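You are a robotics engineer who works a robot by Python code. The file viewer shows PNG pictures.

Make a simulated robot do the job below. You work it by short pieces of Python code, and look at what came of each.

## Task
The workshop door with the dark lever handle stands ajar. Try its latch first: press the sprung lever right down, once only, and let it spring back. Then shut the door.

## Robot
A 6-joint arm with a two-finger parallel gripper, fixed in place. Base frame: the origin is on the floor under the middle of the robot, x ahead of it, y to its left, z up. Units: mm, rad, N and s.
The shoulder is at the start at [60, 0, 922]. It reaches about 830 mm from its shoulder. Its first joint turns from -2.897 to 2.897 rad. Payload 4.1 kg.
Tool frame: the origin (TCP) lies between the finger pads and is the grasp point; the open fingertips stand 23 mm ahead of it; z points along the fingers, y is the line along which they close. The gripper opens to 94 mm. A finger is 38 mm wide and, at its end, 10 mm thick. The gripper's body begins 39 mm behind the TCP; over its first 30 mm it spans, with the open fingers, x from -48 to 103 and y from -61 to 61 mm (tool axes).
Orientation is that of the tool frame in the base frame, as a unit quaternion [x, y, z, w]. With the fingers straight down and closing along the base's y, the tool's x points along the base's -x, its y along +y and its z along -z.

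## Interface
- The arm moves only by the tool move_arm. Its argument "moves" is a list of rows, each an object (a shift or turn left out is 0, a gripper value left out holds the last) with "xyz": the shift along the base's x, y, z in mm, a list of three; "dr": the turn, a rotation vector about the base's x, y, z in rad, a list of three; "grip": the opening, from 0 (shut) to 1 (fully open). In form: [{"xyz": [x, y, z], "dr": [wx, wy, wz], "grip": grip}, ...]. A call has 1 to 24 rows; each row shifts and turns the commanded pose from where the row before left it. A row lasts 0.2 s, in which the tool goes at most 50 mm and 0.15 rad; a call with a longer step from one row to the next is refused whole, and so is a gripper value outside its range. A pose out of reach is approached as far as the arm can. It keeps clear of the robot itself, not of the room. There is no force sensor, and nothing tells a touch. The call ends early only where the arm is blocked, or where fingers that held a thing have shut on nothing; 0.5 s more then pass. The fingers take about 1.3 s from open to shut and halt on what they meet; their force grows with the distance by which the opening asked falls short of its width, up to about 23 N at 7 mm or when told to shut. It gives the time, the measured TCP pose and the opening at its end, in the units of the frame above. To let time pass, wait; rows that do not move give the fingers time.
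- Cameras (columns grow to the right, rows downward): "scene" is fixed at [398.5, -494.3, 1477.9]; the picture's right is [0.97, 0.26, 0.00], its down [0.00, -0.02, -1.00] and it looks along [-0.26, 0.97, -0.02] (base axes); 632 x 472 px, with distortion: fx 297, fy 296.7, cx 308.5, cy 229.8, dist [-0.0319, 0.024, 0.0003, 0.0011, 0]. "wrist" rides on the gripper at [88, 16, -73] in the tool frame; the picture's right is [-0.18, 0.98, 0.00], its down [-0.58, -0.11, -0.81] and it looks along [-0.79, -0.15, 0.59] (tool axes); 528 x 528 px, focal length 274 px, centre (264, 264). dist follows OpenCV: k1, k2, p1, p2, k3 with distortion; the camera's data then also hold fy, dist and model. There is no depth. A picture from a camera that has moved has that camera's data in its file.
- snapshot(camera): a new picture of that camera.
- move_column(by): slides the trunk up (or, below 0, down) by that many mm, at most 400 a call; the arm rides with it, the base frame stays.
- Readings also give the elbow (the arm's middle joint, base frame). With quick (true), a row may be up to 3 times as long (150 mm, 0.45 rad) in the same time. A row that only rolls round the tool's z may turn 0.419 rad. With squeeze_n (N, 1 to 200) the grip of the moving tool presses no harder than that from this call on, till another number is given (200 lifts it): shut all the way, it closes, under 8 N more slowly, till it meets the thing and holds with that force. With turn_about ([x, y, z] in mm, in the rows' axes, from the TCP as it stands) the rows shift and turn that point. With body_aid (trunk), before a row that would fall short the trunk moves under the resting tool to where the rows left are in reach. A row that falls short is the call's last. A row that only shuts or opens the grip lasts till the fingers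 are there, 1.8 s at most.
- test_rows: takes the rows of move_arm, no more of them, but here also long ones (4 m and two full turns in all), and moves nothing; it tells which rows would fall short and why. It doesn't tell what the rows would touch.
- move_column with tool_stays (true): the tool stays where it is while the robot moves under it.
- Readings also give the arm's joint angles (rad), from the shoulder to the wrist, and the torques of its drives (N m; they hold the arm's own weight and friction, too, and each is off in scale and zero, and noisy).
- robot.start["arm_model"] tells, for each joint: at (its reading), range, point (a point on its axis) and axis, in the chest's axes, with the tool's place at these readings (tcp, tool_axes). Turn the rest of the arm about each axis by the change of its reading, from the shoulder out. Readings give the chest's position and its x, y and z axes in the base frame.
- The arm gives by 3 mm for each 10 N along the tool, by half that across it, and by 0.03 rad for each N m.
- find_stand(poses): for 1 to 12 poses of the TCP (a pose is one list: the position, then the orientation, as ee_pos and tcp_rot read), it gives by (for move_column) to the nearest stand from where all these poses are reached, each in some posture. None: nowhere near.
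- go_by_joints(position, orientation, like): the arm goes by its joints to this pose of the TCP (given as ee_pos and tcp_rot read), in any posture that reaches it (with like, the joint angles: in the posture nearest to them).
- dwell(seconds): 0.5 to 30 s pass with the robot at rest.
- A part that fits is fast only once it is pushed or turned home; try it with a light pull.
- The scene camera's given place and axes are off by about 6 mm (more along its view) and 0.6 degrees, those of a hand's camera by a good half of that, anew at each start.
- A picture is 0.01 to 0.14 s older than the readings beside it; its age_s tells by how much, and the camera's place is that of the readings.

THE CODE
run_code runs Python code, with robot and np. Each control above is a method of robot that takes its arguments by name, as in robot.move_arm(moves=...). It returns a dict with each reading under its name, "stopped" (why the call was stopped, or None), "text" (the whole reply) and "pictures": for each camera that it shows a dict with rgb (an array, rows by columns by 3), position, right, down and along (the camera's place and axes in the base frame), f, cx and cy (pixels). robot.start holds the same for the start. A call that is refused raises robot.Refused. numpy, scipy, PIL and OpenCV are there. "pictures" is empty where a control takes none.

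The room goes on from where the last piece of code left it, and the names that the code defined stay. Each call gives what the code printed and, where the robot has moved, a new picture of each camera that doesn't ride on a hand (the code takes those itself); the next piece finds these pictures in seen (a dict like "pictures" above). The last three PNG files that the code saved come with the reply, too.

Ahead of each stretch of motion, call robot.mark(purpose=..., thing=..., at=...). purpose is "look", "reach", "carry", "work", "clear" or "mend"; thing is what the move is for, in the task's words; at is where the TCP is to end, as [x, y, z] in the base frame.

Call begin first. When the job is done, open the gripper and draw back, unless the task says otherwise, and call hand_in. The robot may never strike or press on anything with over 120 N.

Request:
begin()

```text
The code runs in /workdir/runs/start0.
time: 0.0
ee_pos: [248.9, 350.4, 1214.7]
tcp_rot: [0.0, 1.0, 0.001, -0.001]
grip_width: 93.9
joint angles: [-1.073, 0.23, 0.0, 0.911, 0.0, 2.0, 1.073]
joint torques: [0.62, -17.38, -0.58, -6.46, 0.0, 0.04, -0.03]
elbow: [111.2, 95.4, 1217.5]
trunk travel left (down, up): [-352.0, 238.0]
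chest position: [0.1, 0.4, 922.7]
chest axes: [[1.0, 0.0004, 0.0], [-0.0004, 1.0, -0.0001], [0.0, 0.0001, 1.0]]
at 0 s; pictures: scene
```

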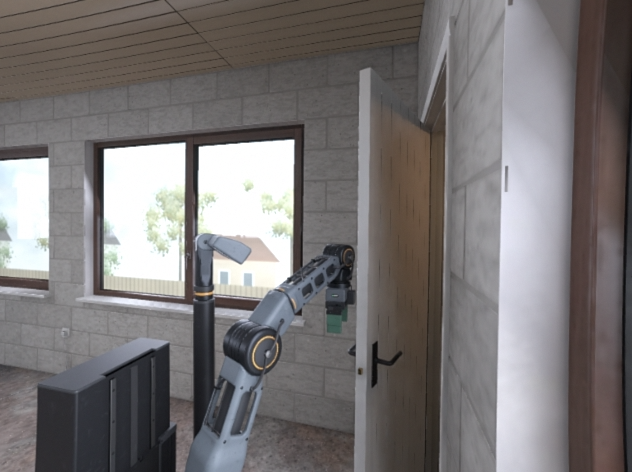

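```python
import numpy as np, cv2
from PIL import Image
s=robot.start
for k,v in s.items():
    if k!='pictures': print(k, v)
for k,v in s['pictures'].items():
    print(k,{a:b for a,b in v.items() if a!='rgb'})
w=robot.snapshot(camera='wrist')
print(w['text'])
wp=w['pictures']['wrist']
print({a:b for a,b in wp.items() if a!='rgb'})
Image.fromarray(wp['rgb']).resize((1056,1056),Image.LANCZOS).save('w0.png')
sc=s['pictures']['scene']
Image.fromarray(sc['rgb']).resize((1264,944),Image.LANCZOS).save('s0.png')
Image.fromarray(sc['rgb'][230:420,290:460]).resize((170*6,190*6),Image.BICUBIC).save('s0z.png')
```

```text
stopped None
text time: 0.0
ee_pos: [248.9, 350.4, 1214.7]
tcp_rot: [0.0, 1.0, 0.001, -0.001]
grip_width: 93.9
joint angles: [-1.073, 0.23, 0.0, 0.911, 0.0, 2.0, 1.073]
joint torques: [0.62, -17.38, -0.58, -6.46, 0.0, 0.04, -0.03]
elbow: [111.2, 95.4, 1217.5]
trunk travel left (down, up): [-352.0, 238.0]
chest position: [0.1, 0.4, 922.7]
chest axes: [[1.0, 0.0004, 0.0], [-0.0004, 1.0, -0.0001], [0.0, 0.0001, 1.0]]
time 0.0
ee_pos [248.9, 350.4, 1214.7]
tcp_rot [0.0, 1.0, 0.001, -0.001]
grip_width 93.9
joint angles [-1.073, 0.23, 0.0, 0.911, 0.0, 2.0, 1.073]
joint torques [0.62, -17.38, -0.58, -6.46, 0.0, 0.04, -0.03]
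elbow [111.2, 95.4, 1217.5]
trunk travel left (down, up) [-352.0, 238.0]
chest position [0.1, 0.4, 922.7]
chest axes [[1.0, 0.0004, 0.0], [-0.0004, 1.0, -0.0001], [0.0, 0.0001, 1.0]]
arm_model {'at': [-1.0739, 0.23091, 0.0, 0.91071, 0.0, 1.99997, 1.07355], 'range': [[-2.86234, 2.86234], [-1.46608, 2.05949], [0.0, 0.0], [0.03491, 2.56563], [-2.86234, 2.86234], [-2.00713, 2.00713], [-3.00197, 3.00197]], 'point': [[60.0, -0.1, -160.8], [60.0, -0.1, 0.1], [70.2, 18.7, 91.2], [110.9, 93.6, 295.7], [150.4, 166.5, 373.5], [249.7, 349.6, 468.8], [249.7, 349.6, 398.8]], 'axis': [[0.0, 0.0001, -1.0], [-0.8791, 0.4767, 0.0001], [0.0, 0.0, 0.0], [-0.8791, 0.4767, 0.0001], [0.4334, 0.7993, 0.4162], [-0.8791, 0.4767, 0.0], [0.0001, 0.0002, -1.0]], 'slides': [False, False, False, False, False, False, False], 'tcp': [249.7, 349.6, 291.8], 'tool_axes': [[-1.0, -0.0003, -0.0001], [-0.0003, 1.0, 0.0002], [0.0001, 0.0002, -1.0]]}
scene {'position': array([ 398.5, -494.3, 1477.9]), 'right': array([0.9663, 0.2574, 0.    ]), 'down': array([ 0.0043, -0.0162, -0.9999]), 'along': array([-0.2574,  0.9662, -0.0168]), 'f': 297.0, 'cx': 308.5, 'cy': 229.8, 'fy': 296.7, 'dist': array([-0.0319,  0.024 ,  0.0003,  0.0011,  0.    ]), 'model': 'radial', 'age_s': 0.044}
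wrist {'position': array([ 163.2,  365.9, 1287.5]), 'right': array([ 1.840e-01,  9.829e-01, -4.000e-04]), 'down': array([ 0.5802, -0.1083,  0.8073]), 'along': array([ 0.7934, -0.1488, -0.5902]), 'f': 274.3, 'cx': 264.0, 'cy': 264.0, 'age_s': 0.038}
taken
{'position': array([ 163.2,  365.9, 1287.5]), 'right': array([ 1.840e-01,  9.829e-01, -4.000e-04]), 'down': array([ 0.5802, -0.1083,  0.8073]), 'along': array([ 0.7934, -0.1488, -0.5902]), 'f': 274.3, 'cx': 264.0, 'cy': 264.0, 'age_s': 0.038}
at 0 s; pictures: w0.png, s0.png, s0z.png
```

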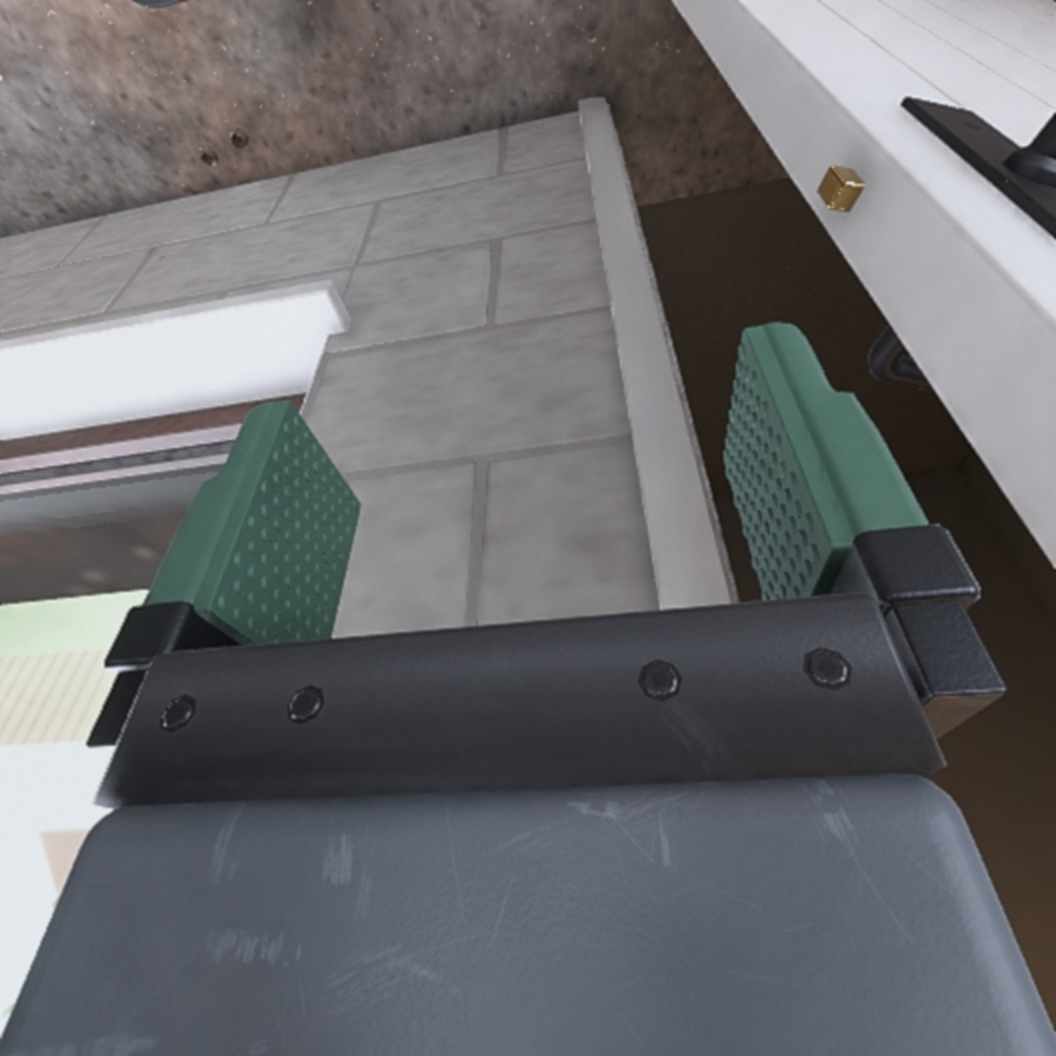

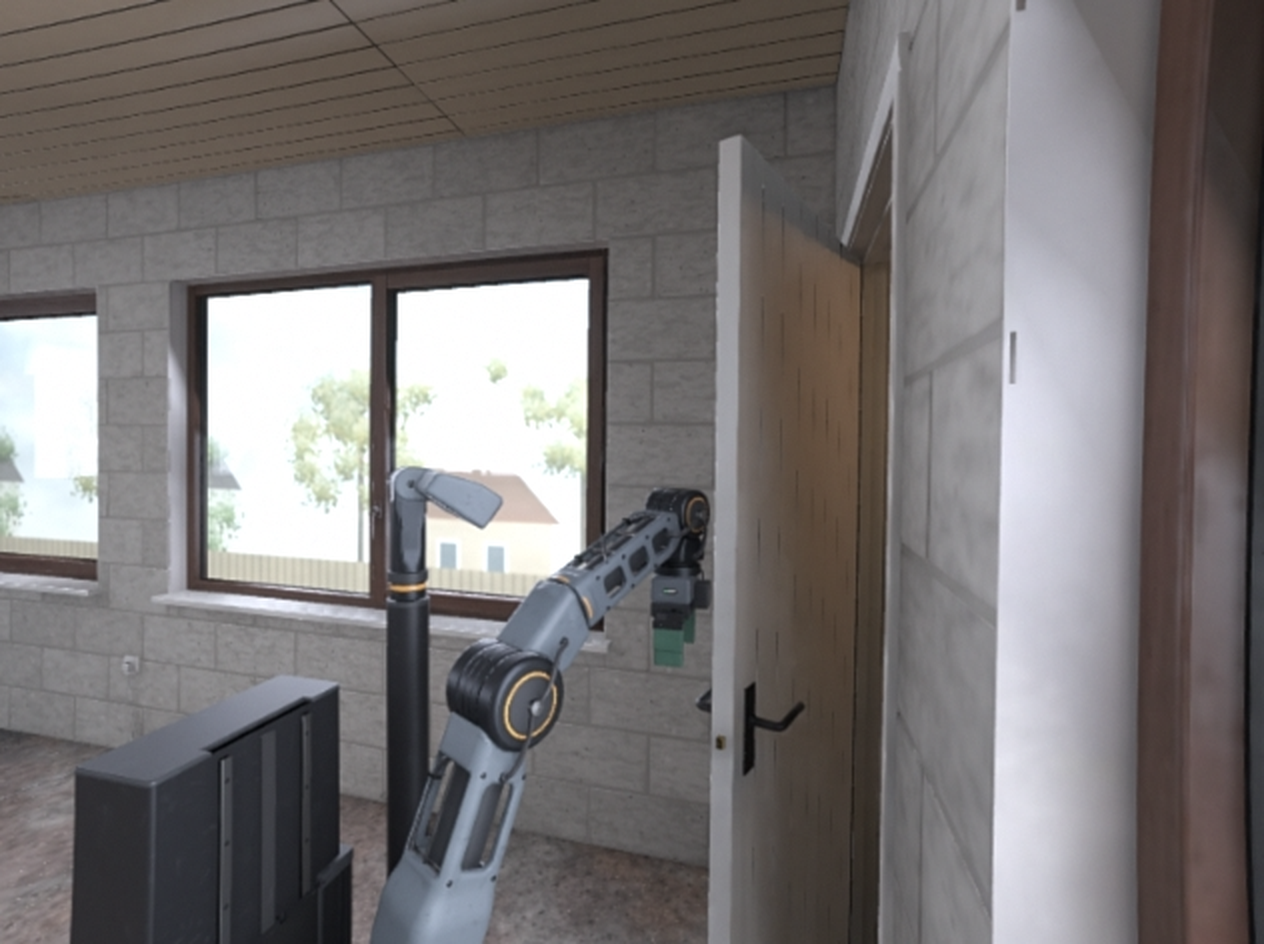

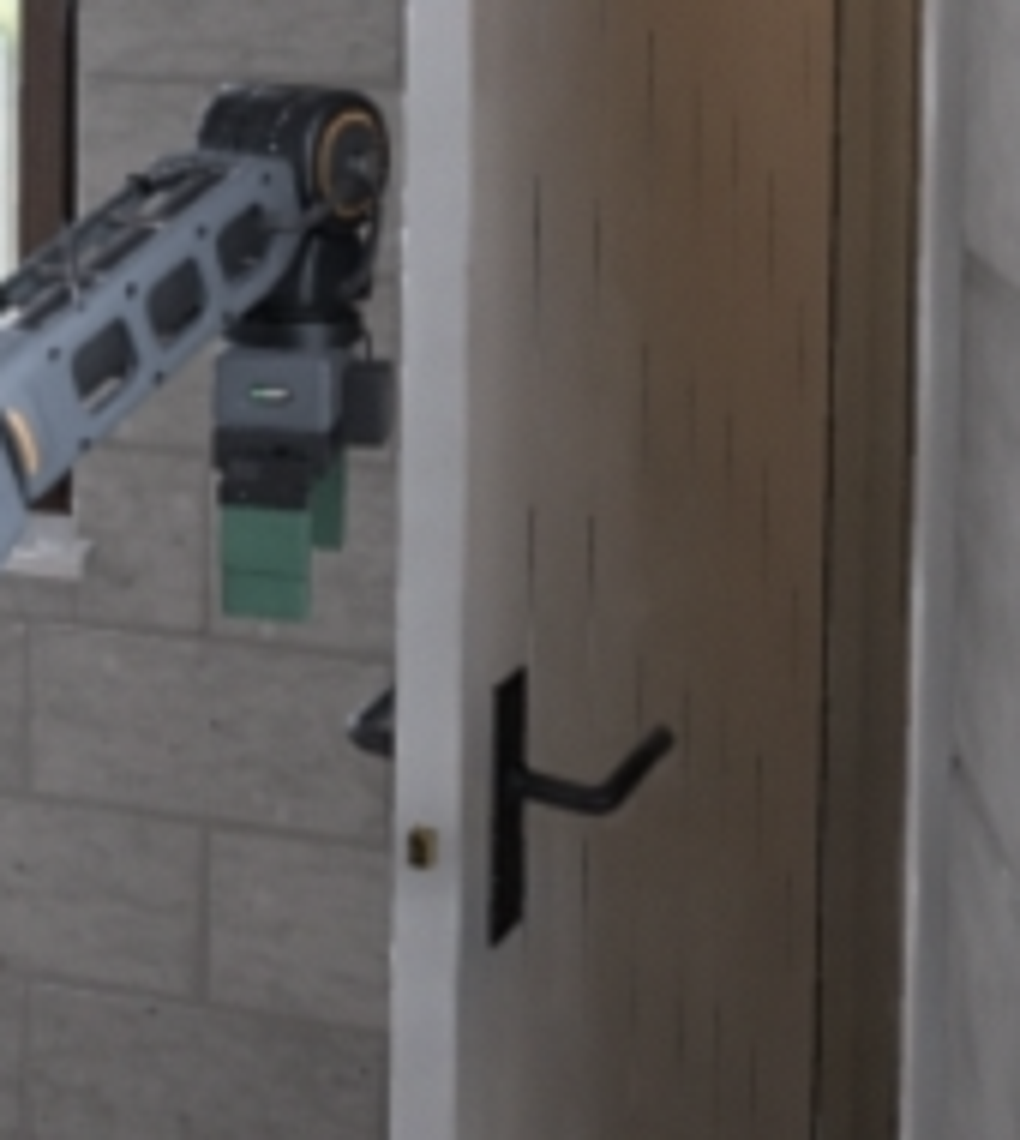

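```python
def ray(p,u,v):
    if 'dist' in p and p.get('dist') is not None:
        K=np.array([[p['f'],0,p['cx']],[0,p.get('fy',p['f']),p['cy']],[0,0,1]])
        x,y=cv2.undistortPoints(np.array([[[u,v]]],float),K,np.array(p['dist'],float))[0,0]
    else:
        x,y=(u-p['cx'])/p['f'],(v-p['cy'])/p['f']
    d=np.array(p['along'])+x*np.array(p['right'])+y*np.array(p['down'])
    return np.array(p['position'],float),d/np.linalg.norm(d)
def proj(p,X):
    d=np.array(X,float)-np.array(p['position'])
    c=np.array([d@p['right'],d@p['down'],d@p['along']])
    if 'dist' in p and p.get('dist') is not None:
        K=np.array([[p['f'],0,p['cx']],[0,p.get('fy',p['f']),p['cy']],[0,0,1]])
        return cv2.projectPoints(c[None],np.zeros(3),np.zeros(3),K,np.array(p['dist'],float))[0][0,0]
    return np.array([p['cx']+p['f']*c[0]/c[2],p['cy']+p['f']*c[1]/c[2]])
def tri(*rs):
    A=np.zeros((3,3));b=np.zeros(3)
    for o,d in rs:
        M=np.eye(3)-np.outer(d,d);A+=M;b+=M@o
    X=np.linalg.solve(A,b)
    return X,[np.linalg.norm(np.cross(X-o,d)) for o,d in rs]
def onz(r,z):
    o,d=r;return o+d*(z-o[2])/d[2]
def onx(r,x):
    o,d=r;return o+d*(x-o[0])/d[0]
def crop(p,x0,y0,x1,y1,k,name,gamma=1.0):
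    a=p['rgb'][y0:y1,x0:x1].astype(float)/255
    a=(a**gamma*255).astype(np.uint8)
    im=np.array(Image.fromarray(a).resize(((x1-x0)*k,(y1-y0)*k),Image.BICUBIC))
    st=10 if (x1-x0)<150 else 20
    for x in range((x0//st+1)*st,x1,st):
        X=int((x-x0+0.5)*k);cv2.line(im,(X,0),(X,8),(255,255,0),1);cv2.putText(im,str(x),(X-12,20),cv2.FONT_HERSHEY_SIMPLEX,0.35,(255,255,0),1)
    for y in range((y0//st+1)*st,y1,st):
        Y=int((y-y0+0.5)*k);cv2.line(im,(0,Y),(8,Y),(255,255,0),1);cv2.putText(im,str(y),(10,Y+4),cv2.FONT_HERSHEY_SIMPLEX,0.35,(255,255,0),1)
    Image.fromarray(im).save(name)
np.set_printoptions(precision=3,suppress=True)
print('bolt',tri(ray(wp,420,94),ray(sc,359.9,370.9)))
print('tcp in scene',proj(sc,[248.9,350.4,1214.7]),proj(sc,[248.9,350.4-52,1214.7-23]),proj(sc,[248.9,350.4+52,1214.7-23]))
print('wall bottom',onz(ray(wp,289,56),0),onz(ray(wp,0,119),0),onz(ray(wp,140,87),0))
print('casing foot',onz(ray(wp,289,49),0),onz(ray(wp,302,48),0))
crop(wp,380,0,528,210,6,'a.png',0.7)
crop(sc,335,325,415,400,12,'b.png',0.7)
crop(sc,340,0,470,150,7,'c.png',0.8)
```

```text
bolt (array([311.634, 497.255, 988.116]), [np.float64(0.614698461809204), np.float64(0.614698461808986)])
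tcp in scene [333.662 315.551] [330.303 329.482] [336.621 317.975]
wall bottom [559.607 390.427   0.   ] [ 555.319 -948.164    0.   ] [ 552.399 -240.498    0.   ]
casing foot [537.342 392.923   0.   ] [543.375 442.193   0.   ]
at 0 s; pictures: a.png, b.png, c.png
```

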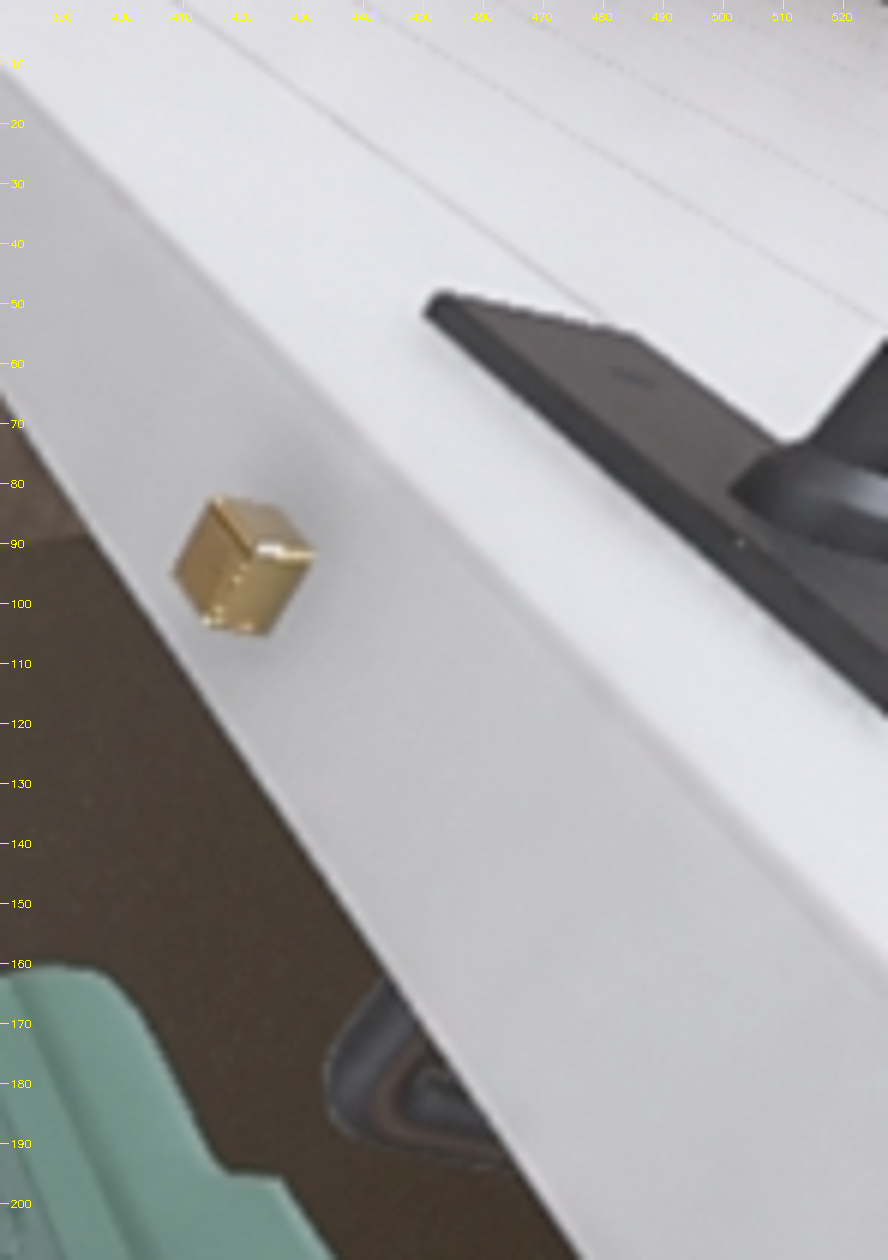

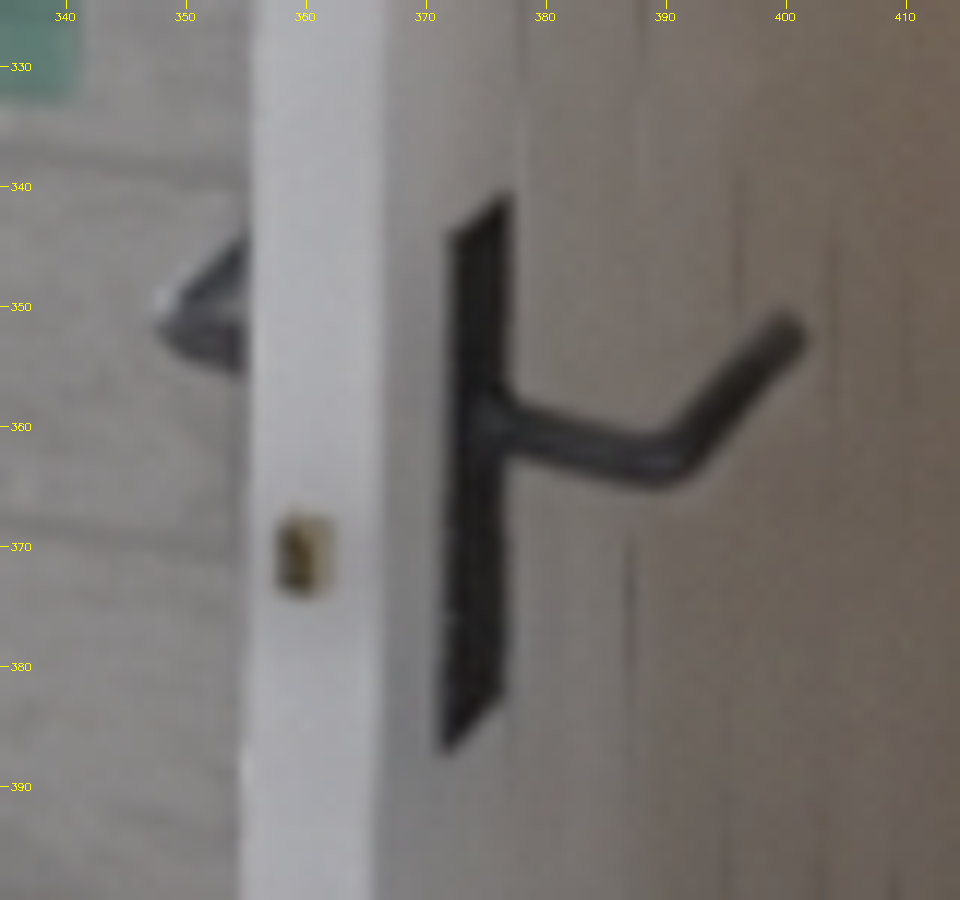

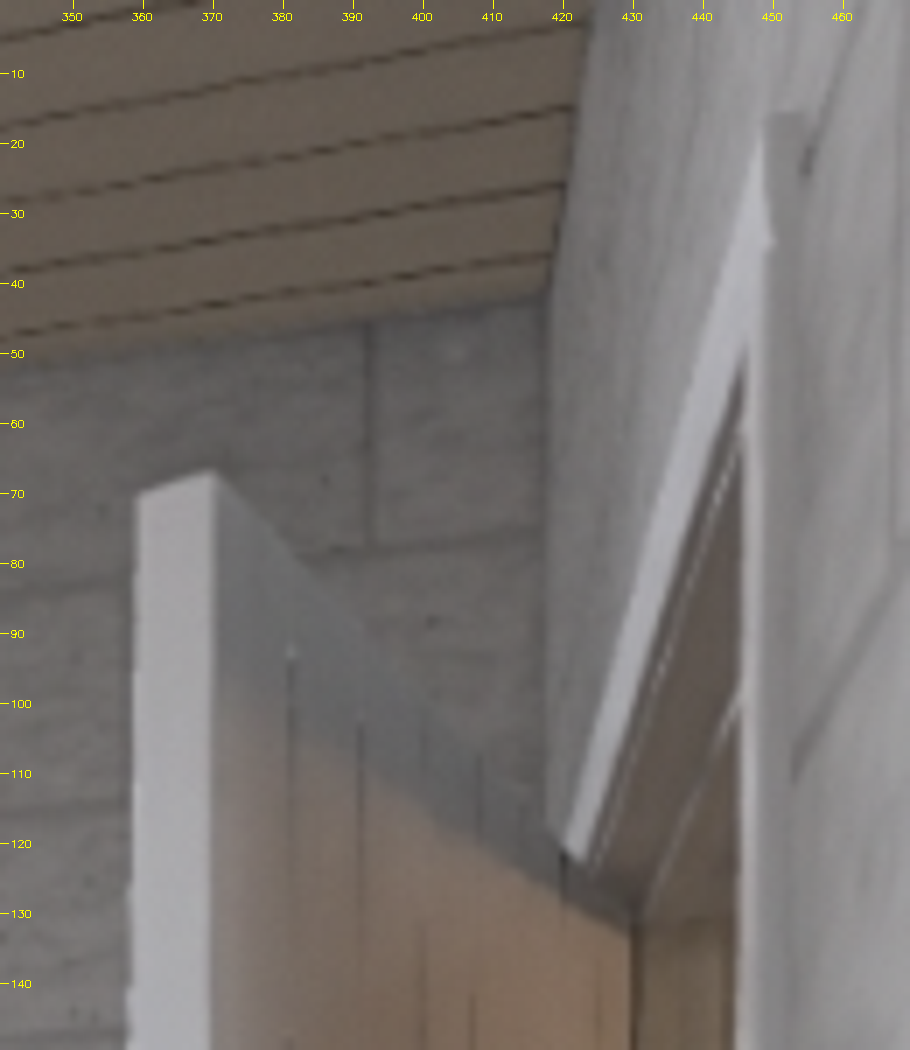

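```python
def vert(r1,r2):
    (o1,d1),(o2,d2)=r1,r2
    t=np.linalg.solve(np.array([d1[:2],-d2[:2]]).T,(o2-o1)[:2])
    return o1[:2]+t[0]*d1[:2]
for a in [(380,11),(430,60.5),(527,160)]:
    print('room corner',vert(ray(wp,*a),ray(sc,355,370)))
for a in [(380,66),(444,162),(476,208)]:
    print('far corner',vert(ray(wp,*a),ray(sc,366,370)))
c1=vert(ray(wp,444,162),ray(sc,366,370))
o,d=ray(sc,370.3,66.7); t=np.linalg.norm(c1-o[:2])/np.linalg.norm(d[:2]); top=o+t*d;print('top',top)
print('top room corner',onz(ray(sc,359.3,70),top[2]))
print('top hinge far corner',onz(ray(sc,430,132),top[2]), onz(ray(sc,417.5,117.5),top[2]))
print('far lever elbow',tri(ray(wp,440,181),ray(sc,390,362.8)))
z=tri(ray(wp,440,181),ray(sc,390,362.8))[0][2]
for zz in (z,988):
  for n,a in dict(far_root=(375,359.5),far_elbow=(390,362.8),far_tip=(400,352.3),near_elbow=(349.8,351.5)).items():
    print(n,onz(ray(sc,*a),zz))
  print('near root',onz(ray(wp,510,81),zz))
print('casing',onx(ray(sc,448.7,16),540),onx(ray(sc,454.5,16),557),onx(ray(sc,420,120),540))
```

```text
room corner [294.579 509.275]
room corner [294.354 511.451]
room corner [294.313 511.846]
far corner [332.368 494.921]
far corner [332.309 495.8  ]
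far corner [332.24  496.838]
top [ 343.192  496.468 1995.353]
top room corner [ 306.52   508.312 1995.353]
top hinge far corner [ 626.356 1275.788 1995.353] [ 537.182 1022.149 1995.353]
far lever elbow (array([ 409.363,  538.014, 1008.773]), [np.float64(0.3527627841842445), np.float64(0.3527627841841091)])
far_root [ 359.231  551.295 1008.773]
far_elbow [ 409.581  538.696 1008.773]
far_tip [ 445.808  634.167 1008.773]
near_elbow [ 266.296  594.784 1008.773]
near root [ 304.232  564.598 1008.773]
far_root [357.492 597.595 988.   ]
far_elbow [410.072 584.438 988.   ]
far_tip [447.903 684.136 988.   ]
near_elbow [260.442 643.009 988.   ]
near root [314.743 579.406 988.   ]
casing [ 540.     286.979 1982.719] [ 557.     308.45  1994.154] [ 540.     935.593 1953.535]
at 0 s; pictures: none, as the robot has not moved
```

```python
from scipy.spatial.transform import Rotation as Rot
R0=Rot.from_quat(s['tcp_rot']).as_matrix(); P0=np.array(s['ee_pos'])
def toolpt(u,v,x):
    o,d=ray(wp,u/2-0.25,v/2-0.25); o=R0.T@(o-P0); d=R0.T@d
    return o+d*(x-o[0])/d[0]
print('cam in tool',R0.T@(wp['position']-P0))
for n,a in dict(tipR_in=(745,328),tipR_out=(795,325),stepR=(835,390),stepR2=(853,393),baseR=(928,527),baseRin=(835,548),tipL_in=(290,400),tipL_out=(252,405),stepL=(203,485),baseL=(146,603),blkR=(945,527),blkR2=(978,592),blkR3=(1003,690)).items():
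    print(n,toolpt(*a,19))
for x in (22,26,30):
  for n,a in dict(bL=(152,655),bR=(875,595),bL2=(97,803),bR2=(945,765),cL=(85,840),cR=(955,810)).items():
    print(x,n,toolpt(*a,x))
crop(sc,305,235,365,345,10,'a.png',0.7)
# backplate corners near side
for a in [(450.5,51.5),(453,48),(485,55),(527,118)]:
    o,d=ray(wp,*a)
    n=np.array([0.937,-0.35,0]);u=np.array([0.35,0.937,0]);C=np.array([294.3,511,0])
    for off in (0,-6):
        X=o+d*((C-o)@n+off)/(d@n); print(a,off,(X-C)@u,X[2])
o,d=ray(wp,509,81)
for off in (-6,-8): X=o+d*((C-o)@n+off)/(d@n); print('root',(X-C)@u,X[2])
for X in ([359.2,551.3,0],[409.6,538.7,0],[445.8,634.2,0],[266.3,594.8,0]): print((X-C)@n,(X-C)@u)
```

```text
cam in tool [ 85.845  15.645 -72.597]
tipR_in [19.    43.873 17.584]
tipR_out [19.    52.304 16.21 ]
stepR [19.    53.556 -1.99 ]
stepR2 [19.    55.88  -3.228]
baseR [ 19.     56.465 -29.91 ]
baseRin [ 19.     44.436 -31.768]
tipL_in [ 19.    -48.11   17.082]
tipL_out [ 19.    -57.02   17.376]
stepL [ 19.    -60.103  -4.527]
baseL [ 19.    -60.615 -29.781]
blkR [ 19.     58.399 -30.166]
blkR2 [ 19.     58.105 -39.822]
blkR3 [ 19.     55.415 -51.666]
22 bL [ 22.    -51.976 -40.705]
22 bR [ 22.     45.448 -40.604]
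22 bL2 [ 22.    -50.722 -60.22 ]
22 bR2 [ 22.     45.324 -59.587]
22 cL [ 22.    -50.218 -64.241]
22 cR [ 22.     44.577 -63.551]
26 bL [ 26.    -47.74  -42.703]
26 bR [ 26.     43.581 -42.608]
26 bL2 [ 26.    -46.564 -60.995]
26 bR2 [ 26.     43.465 -60.402]
26 cL [ 26.    -46.092 -64.765]
26 cR [ 26.     42.764 -64.118]
30 bL [ 30.    -43.503 -44.701]
30 bR [ 30.     41.714 -44.613]
30 bL2 [ 30.    -42.406 -61.771]
30 bR2 [ 30.     41.606 -61.217]
30 cL [ 30.    -41.965 -65.288]
30 cR [ 30.     40.952 -64.685]
(450.5, 51.5) 0 48.41993886232986 903.7266435881688
(450.5, 51.5) -6 29.246135357902332 935.6830348031731
(453, 48) 0 60.37824463973491 884.6184911685152
(453, 48) -6 40.208685981108076 918.1659975141465
(485, 55) 0 105.79244004656407 881.7914738981488
(485, 55) -6 81.84129058469803 915.5743829061953
(527, 118) 0 48.831739566458396 1058.7735548103894
(527, 118) -6 29.623645863965056 1077.8193578646608
root 65.14459116405287 994.12285824576
root 57.66640862525451 1003.0055781852727
46.7063 60.476099999999946
98.3411 66.30990000000004
98.83549999999998 168.46340000000004
-55.56599999999998 68.72059999999996
at 0 s; pictures: a.png
```

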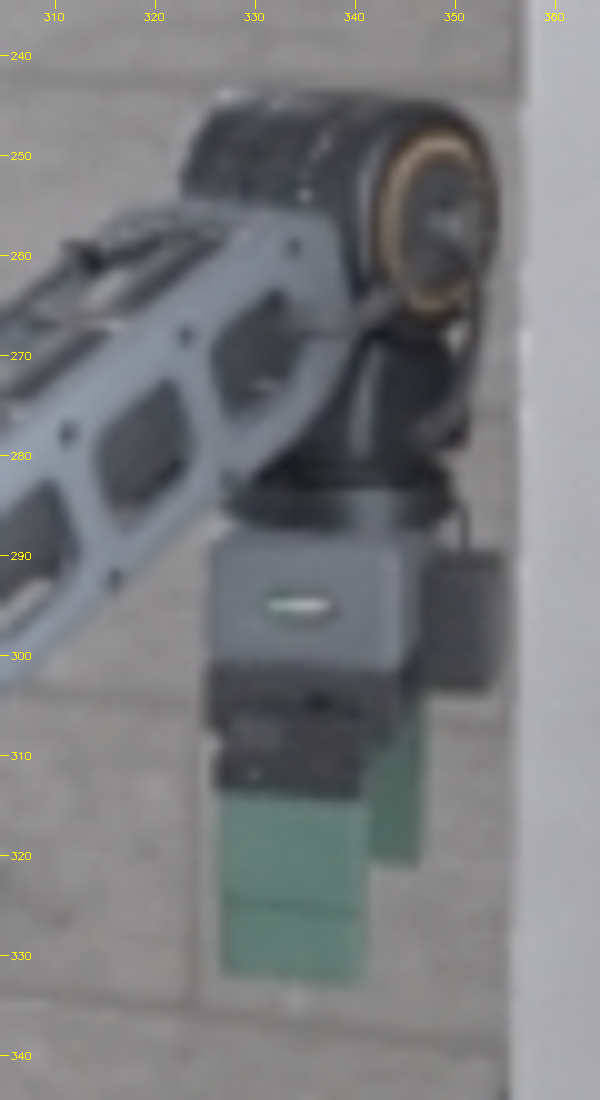

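```python
sc2=dict(sc); sc2['cx']=sc['cx']+3.3; sc2['cy']=sc['cy']+2.8
print('bolt',tri(ray(wp,420,94),ray(sc2,359.9,370.9)))
Cr=vert(ray(wp,430,60.5),ray(sc2,355,370)); Cf=vert(ray(wp,444,162),ray(sc2,366,370)); print(Cr,Cf)
E,e=tri(ray(wp,440,181),ray(sc2,390,362.8));print(E,e)
for nme,a in dict(far_root=(375,359.5),far_elbow=(390,362.8),far_tip=(400,352.3),near_elbow=(349.8,351.5)).items():
    print(nme,onz(ray(sc2,*a),E[2]))
from scipy.spatial.transform import Slerp
def toolR(az,pitch=0):
    z=np.array([np.cos(az)*np.cos(pitch),np.sin(az)*np.cos(pitch),-np.sin(pitch)]); x=np.array([-np.sin(az),np.cos(az),0])
    return np.array([x,np.cross(z,x),z]).T
def rows_from(Ps,Rs,grips=None):
    out=[]
    for i in range(1,len(Ps)):
        r={'xyz':[float(v) for v in Ps[i]-Ps[i-1]],'dr':[float(v) for v in Rot.from_matrix(Rs[i]@Rs[i-1].T).as_rotvec()]}
        if grips is not None: r['grip']=float(grips[i])
        out.append(r)
    return out
psi=np.radians(20.5); n=np.array([np.cos(psi),-np.sin(psi),0]); u=np.array([np.sin(psi),np.cos(psi),0]); Z=np.array([0,0,1.])
C=np.array([*Cr,0]); elbow=C+62*u-57*n+E[2]*Z
R1=toolR(np.radians(23))
con=elbow+78*u
P1=con-16*R1[:,2]+(9+13+38)*Z
print(elbow,con,P1)
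def ease(N,a=0.25):
    t=np.linspace(0,1,N+1); tt=np.linspace(0,1,1001)
    v=np.minimum(1,np.minimum(tt/a,(1-tt)/a)+0.08); c=np.cumsum(v); c=(c-c[0])/(c[-1]-c[0])
    return np.interp(t,tt,c)
ts=ease(18,0.22)
B1=np.array([225,480,1185.]);B2=P1+np.array([-35,-30,55.])
Ps=[(1-t)**3*P0+3*t*(1-t)**2*B1+3*t*t*(1-t)*B2+t**3*P1 for t in ts]
sl=Slerp([0,1],Rot.from_matrix([R0,R1])); Rs=[sl(t).as_matrix() for t in ts]
grips=np.clip(1-np.arange(19)/11,0,1)
body=np.array([[x,y,z] for x in(-48,103) for y in(-61,61) for z in(-39,-110)]+[[x,y,23] for x in(-19,19) for y in(-12,12)])
def ddoor(X):
    a=(X-C)@n;b=(X-C)@u
    return np.hypot(max(-a,a-40,0),max(-b,0))
for P,R in zip(Ps,Rs):
    pts=P+body@R.T; W=P-177*R[:,2]
    print(P.round(),round(min(ddoor(x) for x in pts)),'wrist',W.round(),round(ddoor(W)),round(np.linalg.norm(W-[60,0,922])),'low',pts[:,2].min().round())
rows=rows_from(Ps,Rs,grips)
print(max(np.linalg.norm(r['xyz']) for r in rows),max(np.linalg.norm(r['dr']) for r in rows))
print(robot.test_rows(moves=rows)['text'])
# the press, tested only
Pc=P1-38*Z
Pp=[P1,Pc];Rp=[R1,R1]
for th in (15,30,42,52):
    Q=Rot.from_rotvec(-n*np.radians(th)).as_matrix(); Pp.append(elbow+Q@(Pc-elbow));Rp.append(Q@R1)
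    print(th,Pp[-1],np.linalg.norm(Pp[-1]-177*Rp[-1][:,2]-[60,0,922]))
print(robot.test_rows(moves=rows+rows_from(Pp,Rp))['text'])
```

```text
bolt (array([ 303.023,  490.381, 1001.093]), [np.float64(1.501815714409828), np.float64(1.501815714409874)])
[284.376 500.378] [322.044 487.915]
[ 398.571  530.487 1020.716] [np.float64(0.14091380637940484), np.float64(0.14091380637949907)]
far_root [ 348.279  543.759 1020.716]
far_elbow [ 398.655  530.764 1020.716]
far_tip [ 433.853  627.448 1020.716]
near_elbow [ 254.897  588.306 1020.716]
[ 252.699  578.414 1020.716] [ 280.015  651.474 1020.716] [ 265.287  645.222 1080.716]
[ 249.  350. 1215.] 79 wrist [ 249.  350. 1392.] 153 616 low 1192.0
[ 248.  356. 1213.] 75 wrist [ 246.  352. 1390.] 152 615 low 1190.0
[ 246.  368. 1211.] 68 wrist [ 239.  357. 1387.] 150 613 low 1186.0
[ 243.  387. 1206.] 56 wrist [ 227.  365. 1381.] 147 609 low 1180.0
[ 240.  412. 1199.] 41 wrist [ 212.  376. 1370.] 144 604 low 1172.0
[ 237.  438. 1192.] 26 wrist [ 196.  388. 1356.] 143 598 low 1163.0
[ 235.  464. 1184.] 12 wrist [ 181.  402. 1340.] 143 592 low 1154.0
[ 234.  489. 1175.] 9 wrist [ 166.  416. 1322.] 145 587 low 1146.0
[ 234.  513. 1166.] 18 wrist [ 153.  432. 1301.] 148 582 low 1134.0
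[ 235.  535. 1157.] 26 wrist [ 140.  448. 1278.] 153 578 low 1117.0
[ 237.  557. 1148.] 34 wrist [ 129.  465. 1254.] 159 575 low 1100.0
[ 239.  576. 1138.] 42 wrist [ 120.  482. 1228.] 166 574 low 1084.0
[ 242.  594. 1127.] 44 wrist [ 112.  500. 1202.] 173 575 low 1069.0
[ 246.  610. 1117.] 45 wrist [ 106.  518. 1174.] 179 578 low 1056.0
[ 251.  624. 1106.] 45 wrist [ 102.  536. 1146.] 186 583 low 1043.0
[ 256.  634. 1096.] 43 wrist [ 101.  553. 1119.] 191 588 low 1033.0
[ 261.  641. 1088.] 41 wrist [ 101.  565. 1099.] 194 594 low 1026.0
[ 264.  644. 1083.] 40 wrist [ 102.  573. 1086.] 196 597 low 1021.0
[ 265.  645. 1081.] 39 wrist [ 102.  576. 1081.] 197 599 low 1020.0
27.314537896226373 0.12833344599486332
would fall short: row 15, 16, 17 (row 15: joint 6 at its end (1 is at the shoulder); short by 15.0 mm and 0.122 rad; another posture of the arm reaches the last pose; with body_aid the robot looks for a place from which the rows are in reach)
15 [ 266.482  648.418 1024.629] 600.0714363127857
30 [ 265.996  647.12  1006.275] 612.7042985528215
42 [264.417 642.895 992.242] 624.0607095301343
52 [262.342 637.346 981.475] 633.9505806325426
would fall short: row 15, 16, 17, 18, 19, 20 (row 15: joint 6 at its end (1 is at the shoulder); short by 17.0 mm and 0.14 rad; another posture of the arm reaches the last pose; with body_aid the robot looks for a place from which the rows are in reach)
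at 0 s; pictures: scene
```

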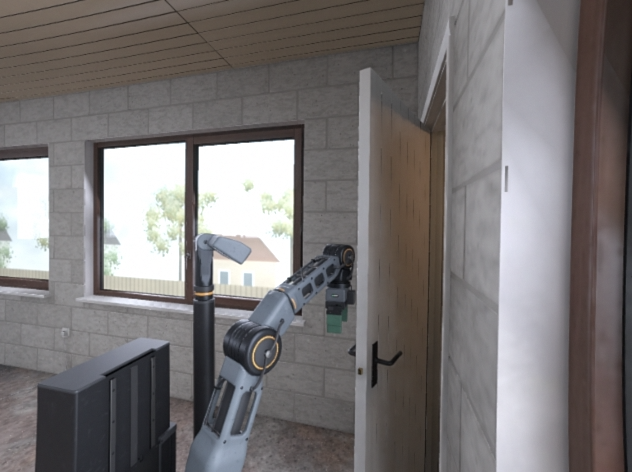

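```python
def toolR2(az,pitch,roll):
    az,pitch,roll=np.radians([az,pitch,roll])
    z=np.array([np.cos(az)*np.cos(pitch),np.sin(az)*np.cos(pitch),-np.sin(pitch)]); y=np.array([-np.sin(az),np.cos(az),0]); x=np.cross(y,z)
    return Rot.from_rotvec(-z*roll).as_matrix()@np.array([x,y,z]).T
Rc=toolR2(26,5,12); print(Rc)
Pc=con+9*Z-Rc@np.array([19,10,5.]); print(Pc)
print('elbow in tool',Rc.T@(elbow-Pc),'tip',Rc.T@(elbow+103*u-Pc))
RA=toolR2(19,30,9); PA=np.array([218,598,1095.])
ts=ease(13,0.25)
B1=np.array([210,430,1185.]);B2=np.array([195,530,1130.])
Ps=[(1-t)**3*P0+3*t*(1-t)**2*B1+3*t*t*(1-t)*B2+t**3*PA for t in ts]
sl=Slerp([0,1],Rot.from_matrix([R0,RA])); Rs=[sl(t).as_matrix() for t in ts]
grips=np.clip(1-np.arange(14)/9,0,1)
body=np.array([[x,y,z] for x in(-48,0,50,103) for y in(-61,-30,0,30,61) for z in(-39,-75,-110)]+[[x,y,23] for x in(-19,19) for y in(-30,0,30)])
for P,R in zip(Ps,Rs):
    pts=P+body@R.T; W=P-177*R[:,2]
    print(P.round(),round(min(ddoor(x) for x in pts)),'wrist',W.round(),round(ddoor(W)),round(np.linalg.norm(W-[60,0,922])),'low',pts[:,2].min().round())
rows=rows_from(Ps,Rs,grips)
print(max(np.linalg.norm(r['xyz']) for r in rows),max(np.linalg.norm(r['dr']) for r in rows))
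Pp=[PA,Pc];Rp=[RA,Rc]
for th in (20,40,55):
    Q=Rot.from_rotvec(-n*np.radians(th)).as_matrix(); Pp.append(elbow+Q@(Pc-elbow));Rp.append(Q@Rc)
    print(th,Pp[-1],np.linalg.norm(Pp[-1]-177*Rp[-1][:,2]-[60,0,922]))
Pp+=[Pc,np.array([300,600,1150.]),np.array([420,565,1150.]),np.array([545,550,1150.])];Rp+=[Rc]*4
print(robot.test_rows(moves=rows+rows_from(Pp,Rp))['text'])
```

```text
[[ 0.015 -0.445  0.895]
 [-0.224  0.871  0.437]
 [-0.974 -0.207 -0.087]]
[ 279.713  644.839 1050.737]
elbow in tool [ 43.756 -39.629 -50.579] tip [22.646 28.368 23.85 ]
[ 249.  350. 1215.] 79 wrist [ 249.  350. 1392.] 153 616 low 1192.0
[ 246.  356. 1213.] 75 wrist [ 242.  355. 1390.] 151 615 low 1189.0
[ 240.  369. 1208.] 65 wrist [ 227.  367. 1384.] 145 613 low 1183.0
[ 232.  390. 1199.] 50 wrist [ 203.  386. 1373.] 140 611 low 1173.0
[ 224.  415. 1188.] 38 wrist [ 177.  408. 1358.] 142 609 low 1160.0
[ 217.  440. 1176.] 47 wrist [ 154.  429. 1340.] 149 607 low 1147.0
[ 212.  466. 1163.] 51 wrist [ 133.  450. 1320.] 160 606 low 1134.0
[ 209.  491. 1150.] 48 wrist [ 114.  471. 1299.] 173 605 low 1120.0
[ 207.  516. 1138.] 41 wrist [  99.  490. 1275.] 186 605 low 1101.0
[ 208.  540. 1125.] 44 wrist [  87.  508. 1250.] 198 606 low 1077.0
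[ 210.  564. 1113.] 50 wrist [  79.  525. 1225.] 207 606 low 1053.0
[ 213.  582. 1103.] 53 wrist [  74.  538. 1203.] 213 607 low 1034.0
[ 216.  593. 1097.] 55 wrist [  73.  545. 1189.] 216 607 low 1023.0
[ 218.  598. 1095.] 55 wrist [  73.  548. 1184.] 217 607 low 1018.0
28.964530767649105 0.11196932322422017
20 [ 281.795  650.407 1024.411] 610.7086023835723
40 [280.598 647.206 997.639] 635.0578974869104
55 [277.621 639.243 979.219] 653.056086904599
every row is in reach
at 0 s; pictures: scene
```

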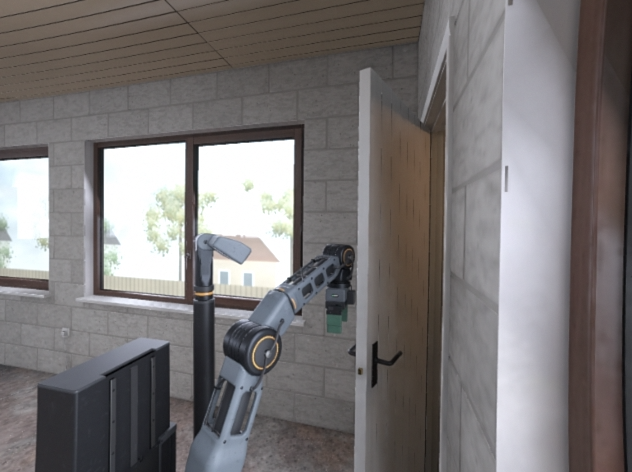

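```python
robot.mark(purpose='reach',thing='lever handle',at=[float(v) for v in Pc])
r=robot.move_arm(moves=rows)
print(r['text'])
Pcmd,Rcmd=PA.copy(),RA.copy()
w1=robot.snapshot(camera='wrist')['pictures']['wrist']
s1=robot.snapshot(camera='scene')['pictures']['scene']
rA=r
Image.fromarray(w1['rgb']).resize((1056,1056),Image.LANCZOS).save('w1.png')
crop(s1,270,280,420,410,7,'a.png',0.7)
```

```text
time: 3.0
ee_pos: [219.4, 597.4, 1094.4]
tcp_rot: [-0.208, 0.839, 0.044, 0.501]
grip_width: 0.0
joint angles: [-1.546, 0.616, 0.0, 0.986, -1.033, 1.248, 1.26]
joint torques: [0.63, -28.08, -0.76, -7.91, -1.04, -0.12, 0.06]
elbow: [66.1, 207.9, 1154.3]
joints allow a turn about the tool's z of: [1.745, -4.189]
trunk travel left (down, up): [-352.0, 238.0]
chest position: [0.1, 0.5, 922.7]
chest axes: [[1.0, 0.0, 0.0], [0.0, 1.0, -0.0002], [0.0, 0.0002, 1.0]]
at 3 s; pictures: scene, w1.png, a.png
```

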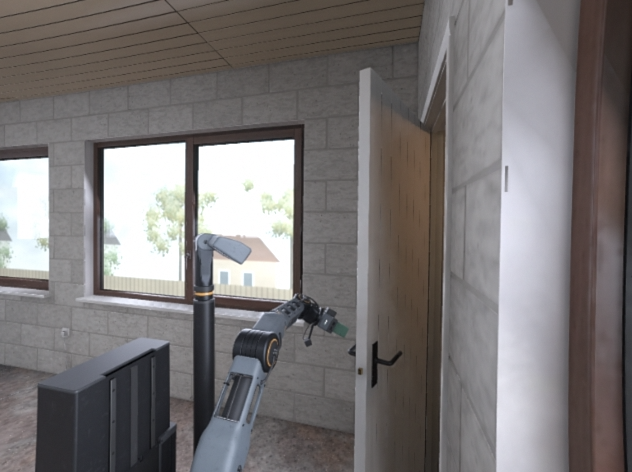

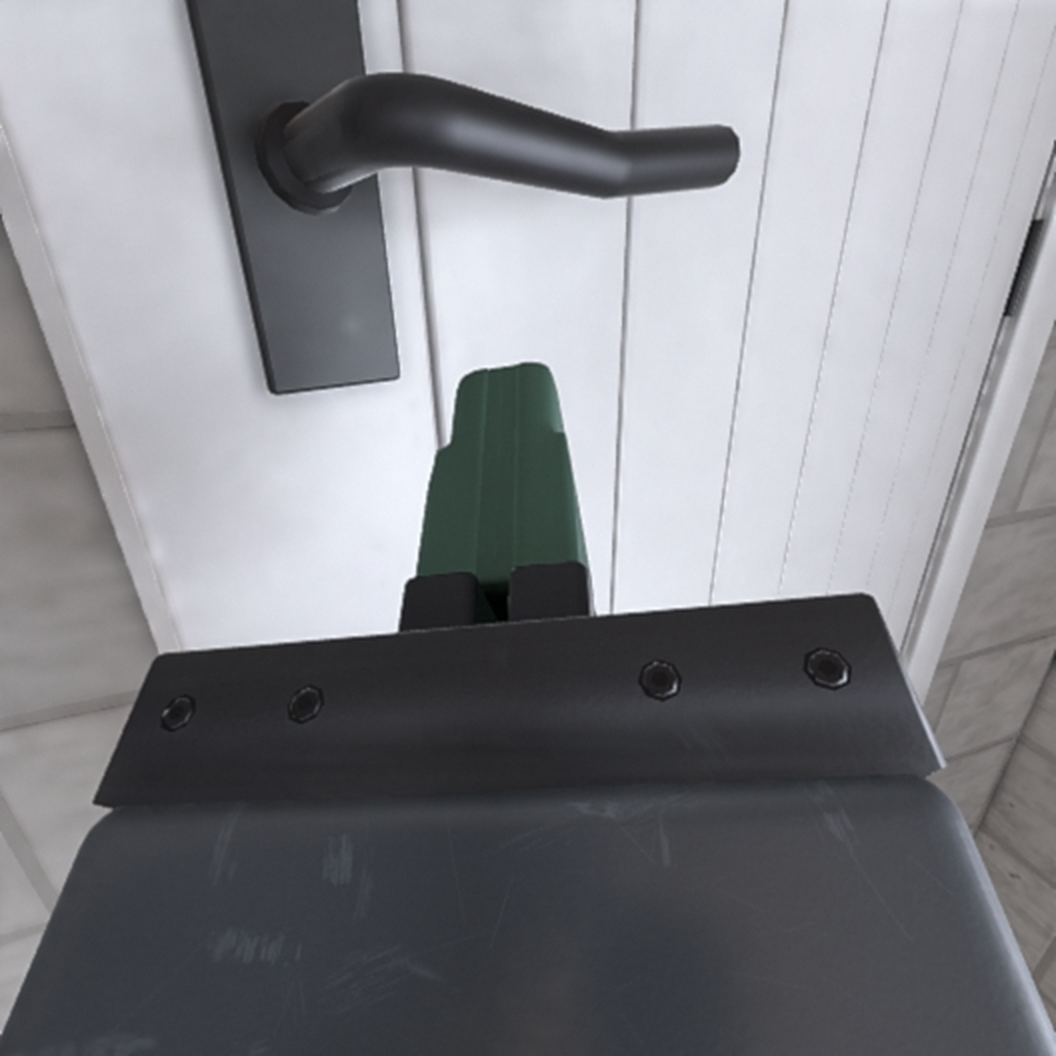

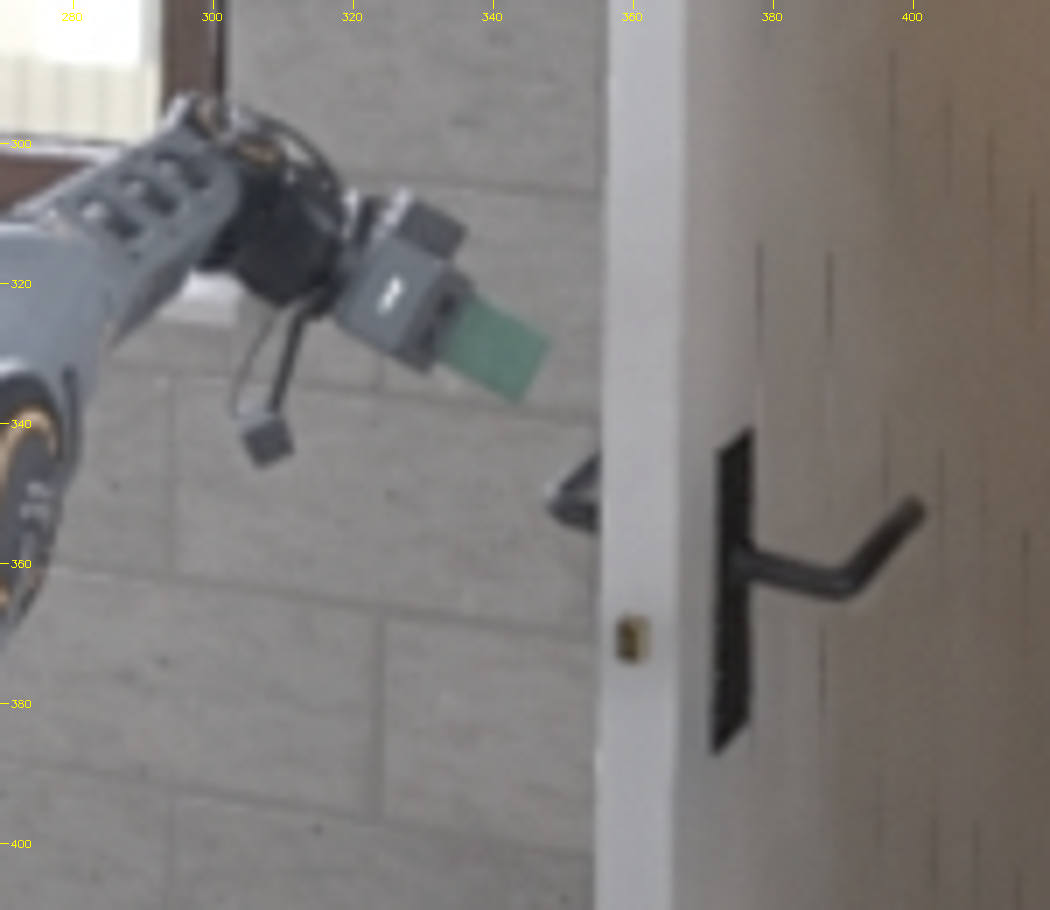

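```python
def h(a): return (a[0]/2-0.25,a[1]/2-0.25)
def onplane(r,C,n,off=0):
    o,d=r;return o+d*((C-o)@n+off)/(d@n)
print({a:b for a,b in w1.items() if a!='rgb'})
RAm=Rot.from_quat(rA['tcp_rot']).as_matrix();PAm=np.array(rA['ee_pos'])
print('cam in tool',RAm.T@(w1['position']-PAm))
for q in ([19,-10,23],[-19,-10,23],[-19,10,23],[94,17,-78]): print(q,proj(sc2,PAm+RAm@q))
for q in ([19,-10,23],[19,10,23],[19,0,23],[19,0,0],[19,0,-30]): print(q,proj(w1,PAm+RAm@q)*2+.5)
# door edge, backplate edge
for a in [(3,128),(90,380),(172,615)]:
    print('edge',vert(ray(w1,*h(a)),ray(wp,430,60.5)),vert(ray(w1,*h(a)),ray(wp,527,160)),vert(ray(w1,*h(a)),ray(sc2,355,370)))
for a in [(187,0),(268,388)]:
    print('plate foot',vert(ray(w1,*h(a)),ray(wp,450.5,51.5)),vert(ray(w1,*h(a)),ray(wp,527,118)))
for a in [(358,0),(399,376)]:
    print('plate far edge',vert(ray(w1,*h(a)),ray(wp,485,55)),vert(ray(w1,*h(a)),ray(wp,509,72.5)))
print('rose near rim',tri(ray(w1,*h((258,152))),ray(wp,501,81)))
print('elbow',tri(ray(w1,*h((385,120))),ray(sc2,349.8,351.5)))
o,d=ray(w1,*h((1023,268)));print('hinge',onplane((o,d),C,n,-6),onx((o,d),550),onx((o,d),565))
crop(w1,0,0,220,330,4,'a.png',1.6)
crop(w1,110,10,390,130,4,'b.png',0.6)
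```

```text
{'position': array([ 117.3,  564.2, 1052.8]), 'right': array([-0.309,  0.951,  0.024]), 'down': array([-0.38 , -0.146,  0.913]), 'along': array([0.872, 0.273, 0.406]), 'f': 274.3, 'cx': 264.0, 'cy': 264.0, 'age_s': 0.029}
cam in tool [ 87.87   15.531 -72.765]
[19, -10, 23] [344.334 338.252]
[-19, -10, 23] [349.009 328.878]
[-19, 10, 23] [347.591 327.823]
[94, 17, -78] [309.983 342.448]
[19, -10, 23] [470.126 365.633]
[19, 10, 23] [564.776 350.866]
[19, 0, 23] [516.831 358.346]
[19, 0, 0] [514.918 436.718]
[19, 0, -30] [511.468 578.064]
edge [286.045 502.23 ] [285.766 502.332] [284.081 502.951]
edge [286.187 502.387] [285.907 502.489] [284.056 503.167]
edge [286.526 502.764] [286.245 502.866] [283.997 503.682]
plate foot [299.722 541.531] [299.591 541.548]
plate foot [299.475 541.214] [299.344 541.23 ]
plate far edge [311.621 581.483] [311.24  581.449]
plate far edge [311.079 580.696] [310.701 580.664]
rose near rim (array([ 297.687,  550.181, 1019.662]), [np.float64(0.8333650803562214), np.float64(0.8333650803562758)])
elbow (array([ 255.726,  579.707, 1022.791]), [np.float64(1.4531870301134433), np.float64(1.4531870301136725)])
hinge [ 556.309 1244.828 1049.362] [ 550.    1235.047 1049.411] [ 565.    1258.302 1049.294]
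at 3 s; pictures: a.png, b.png
```

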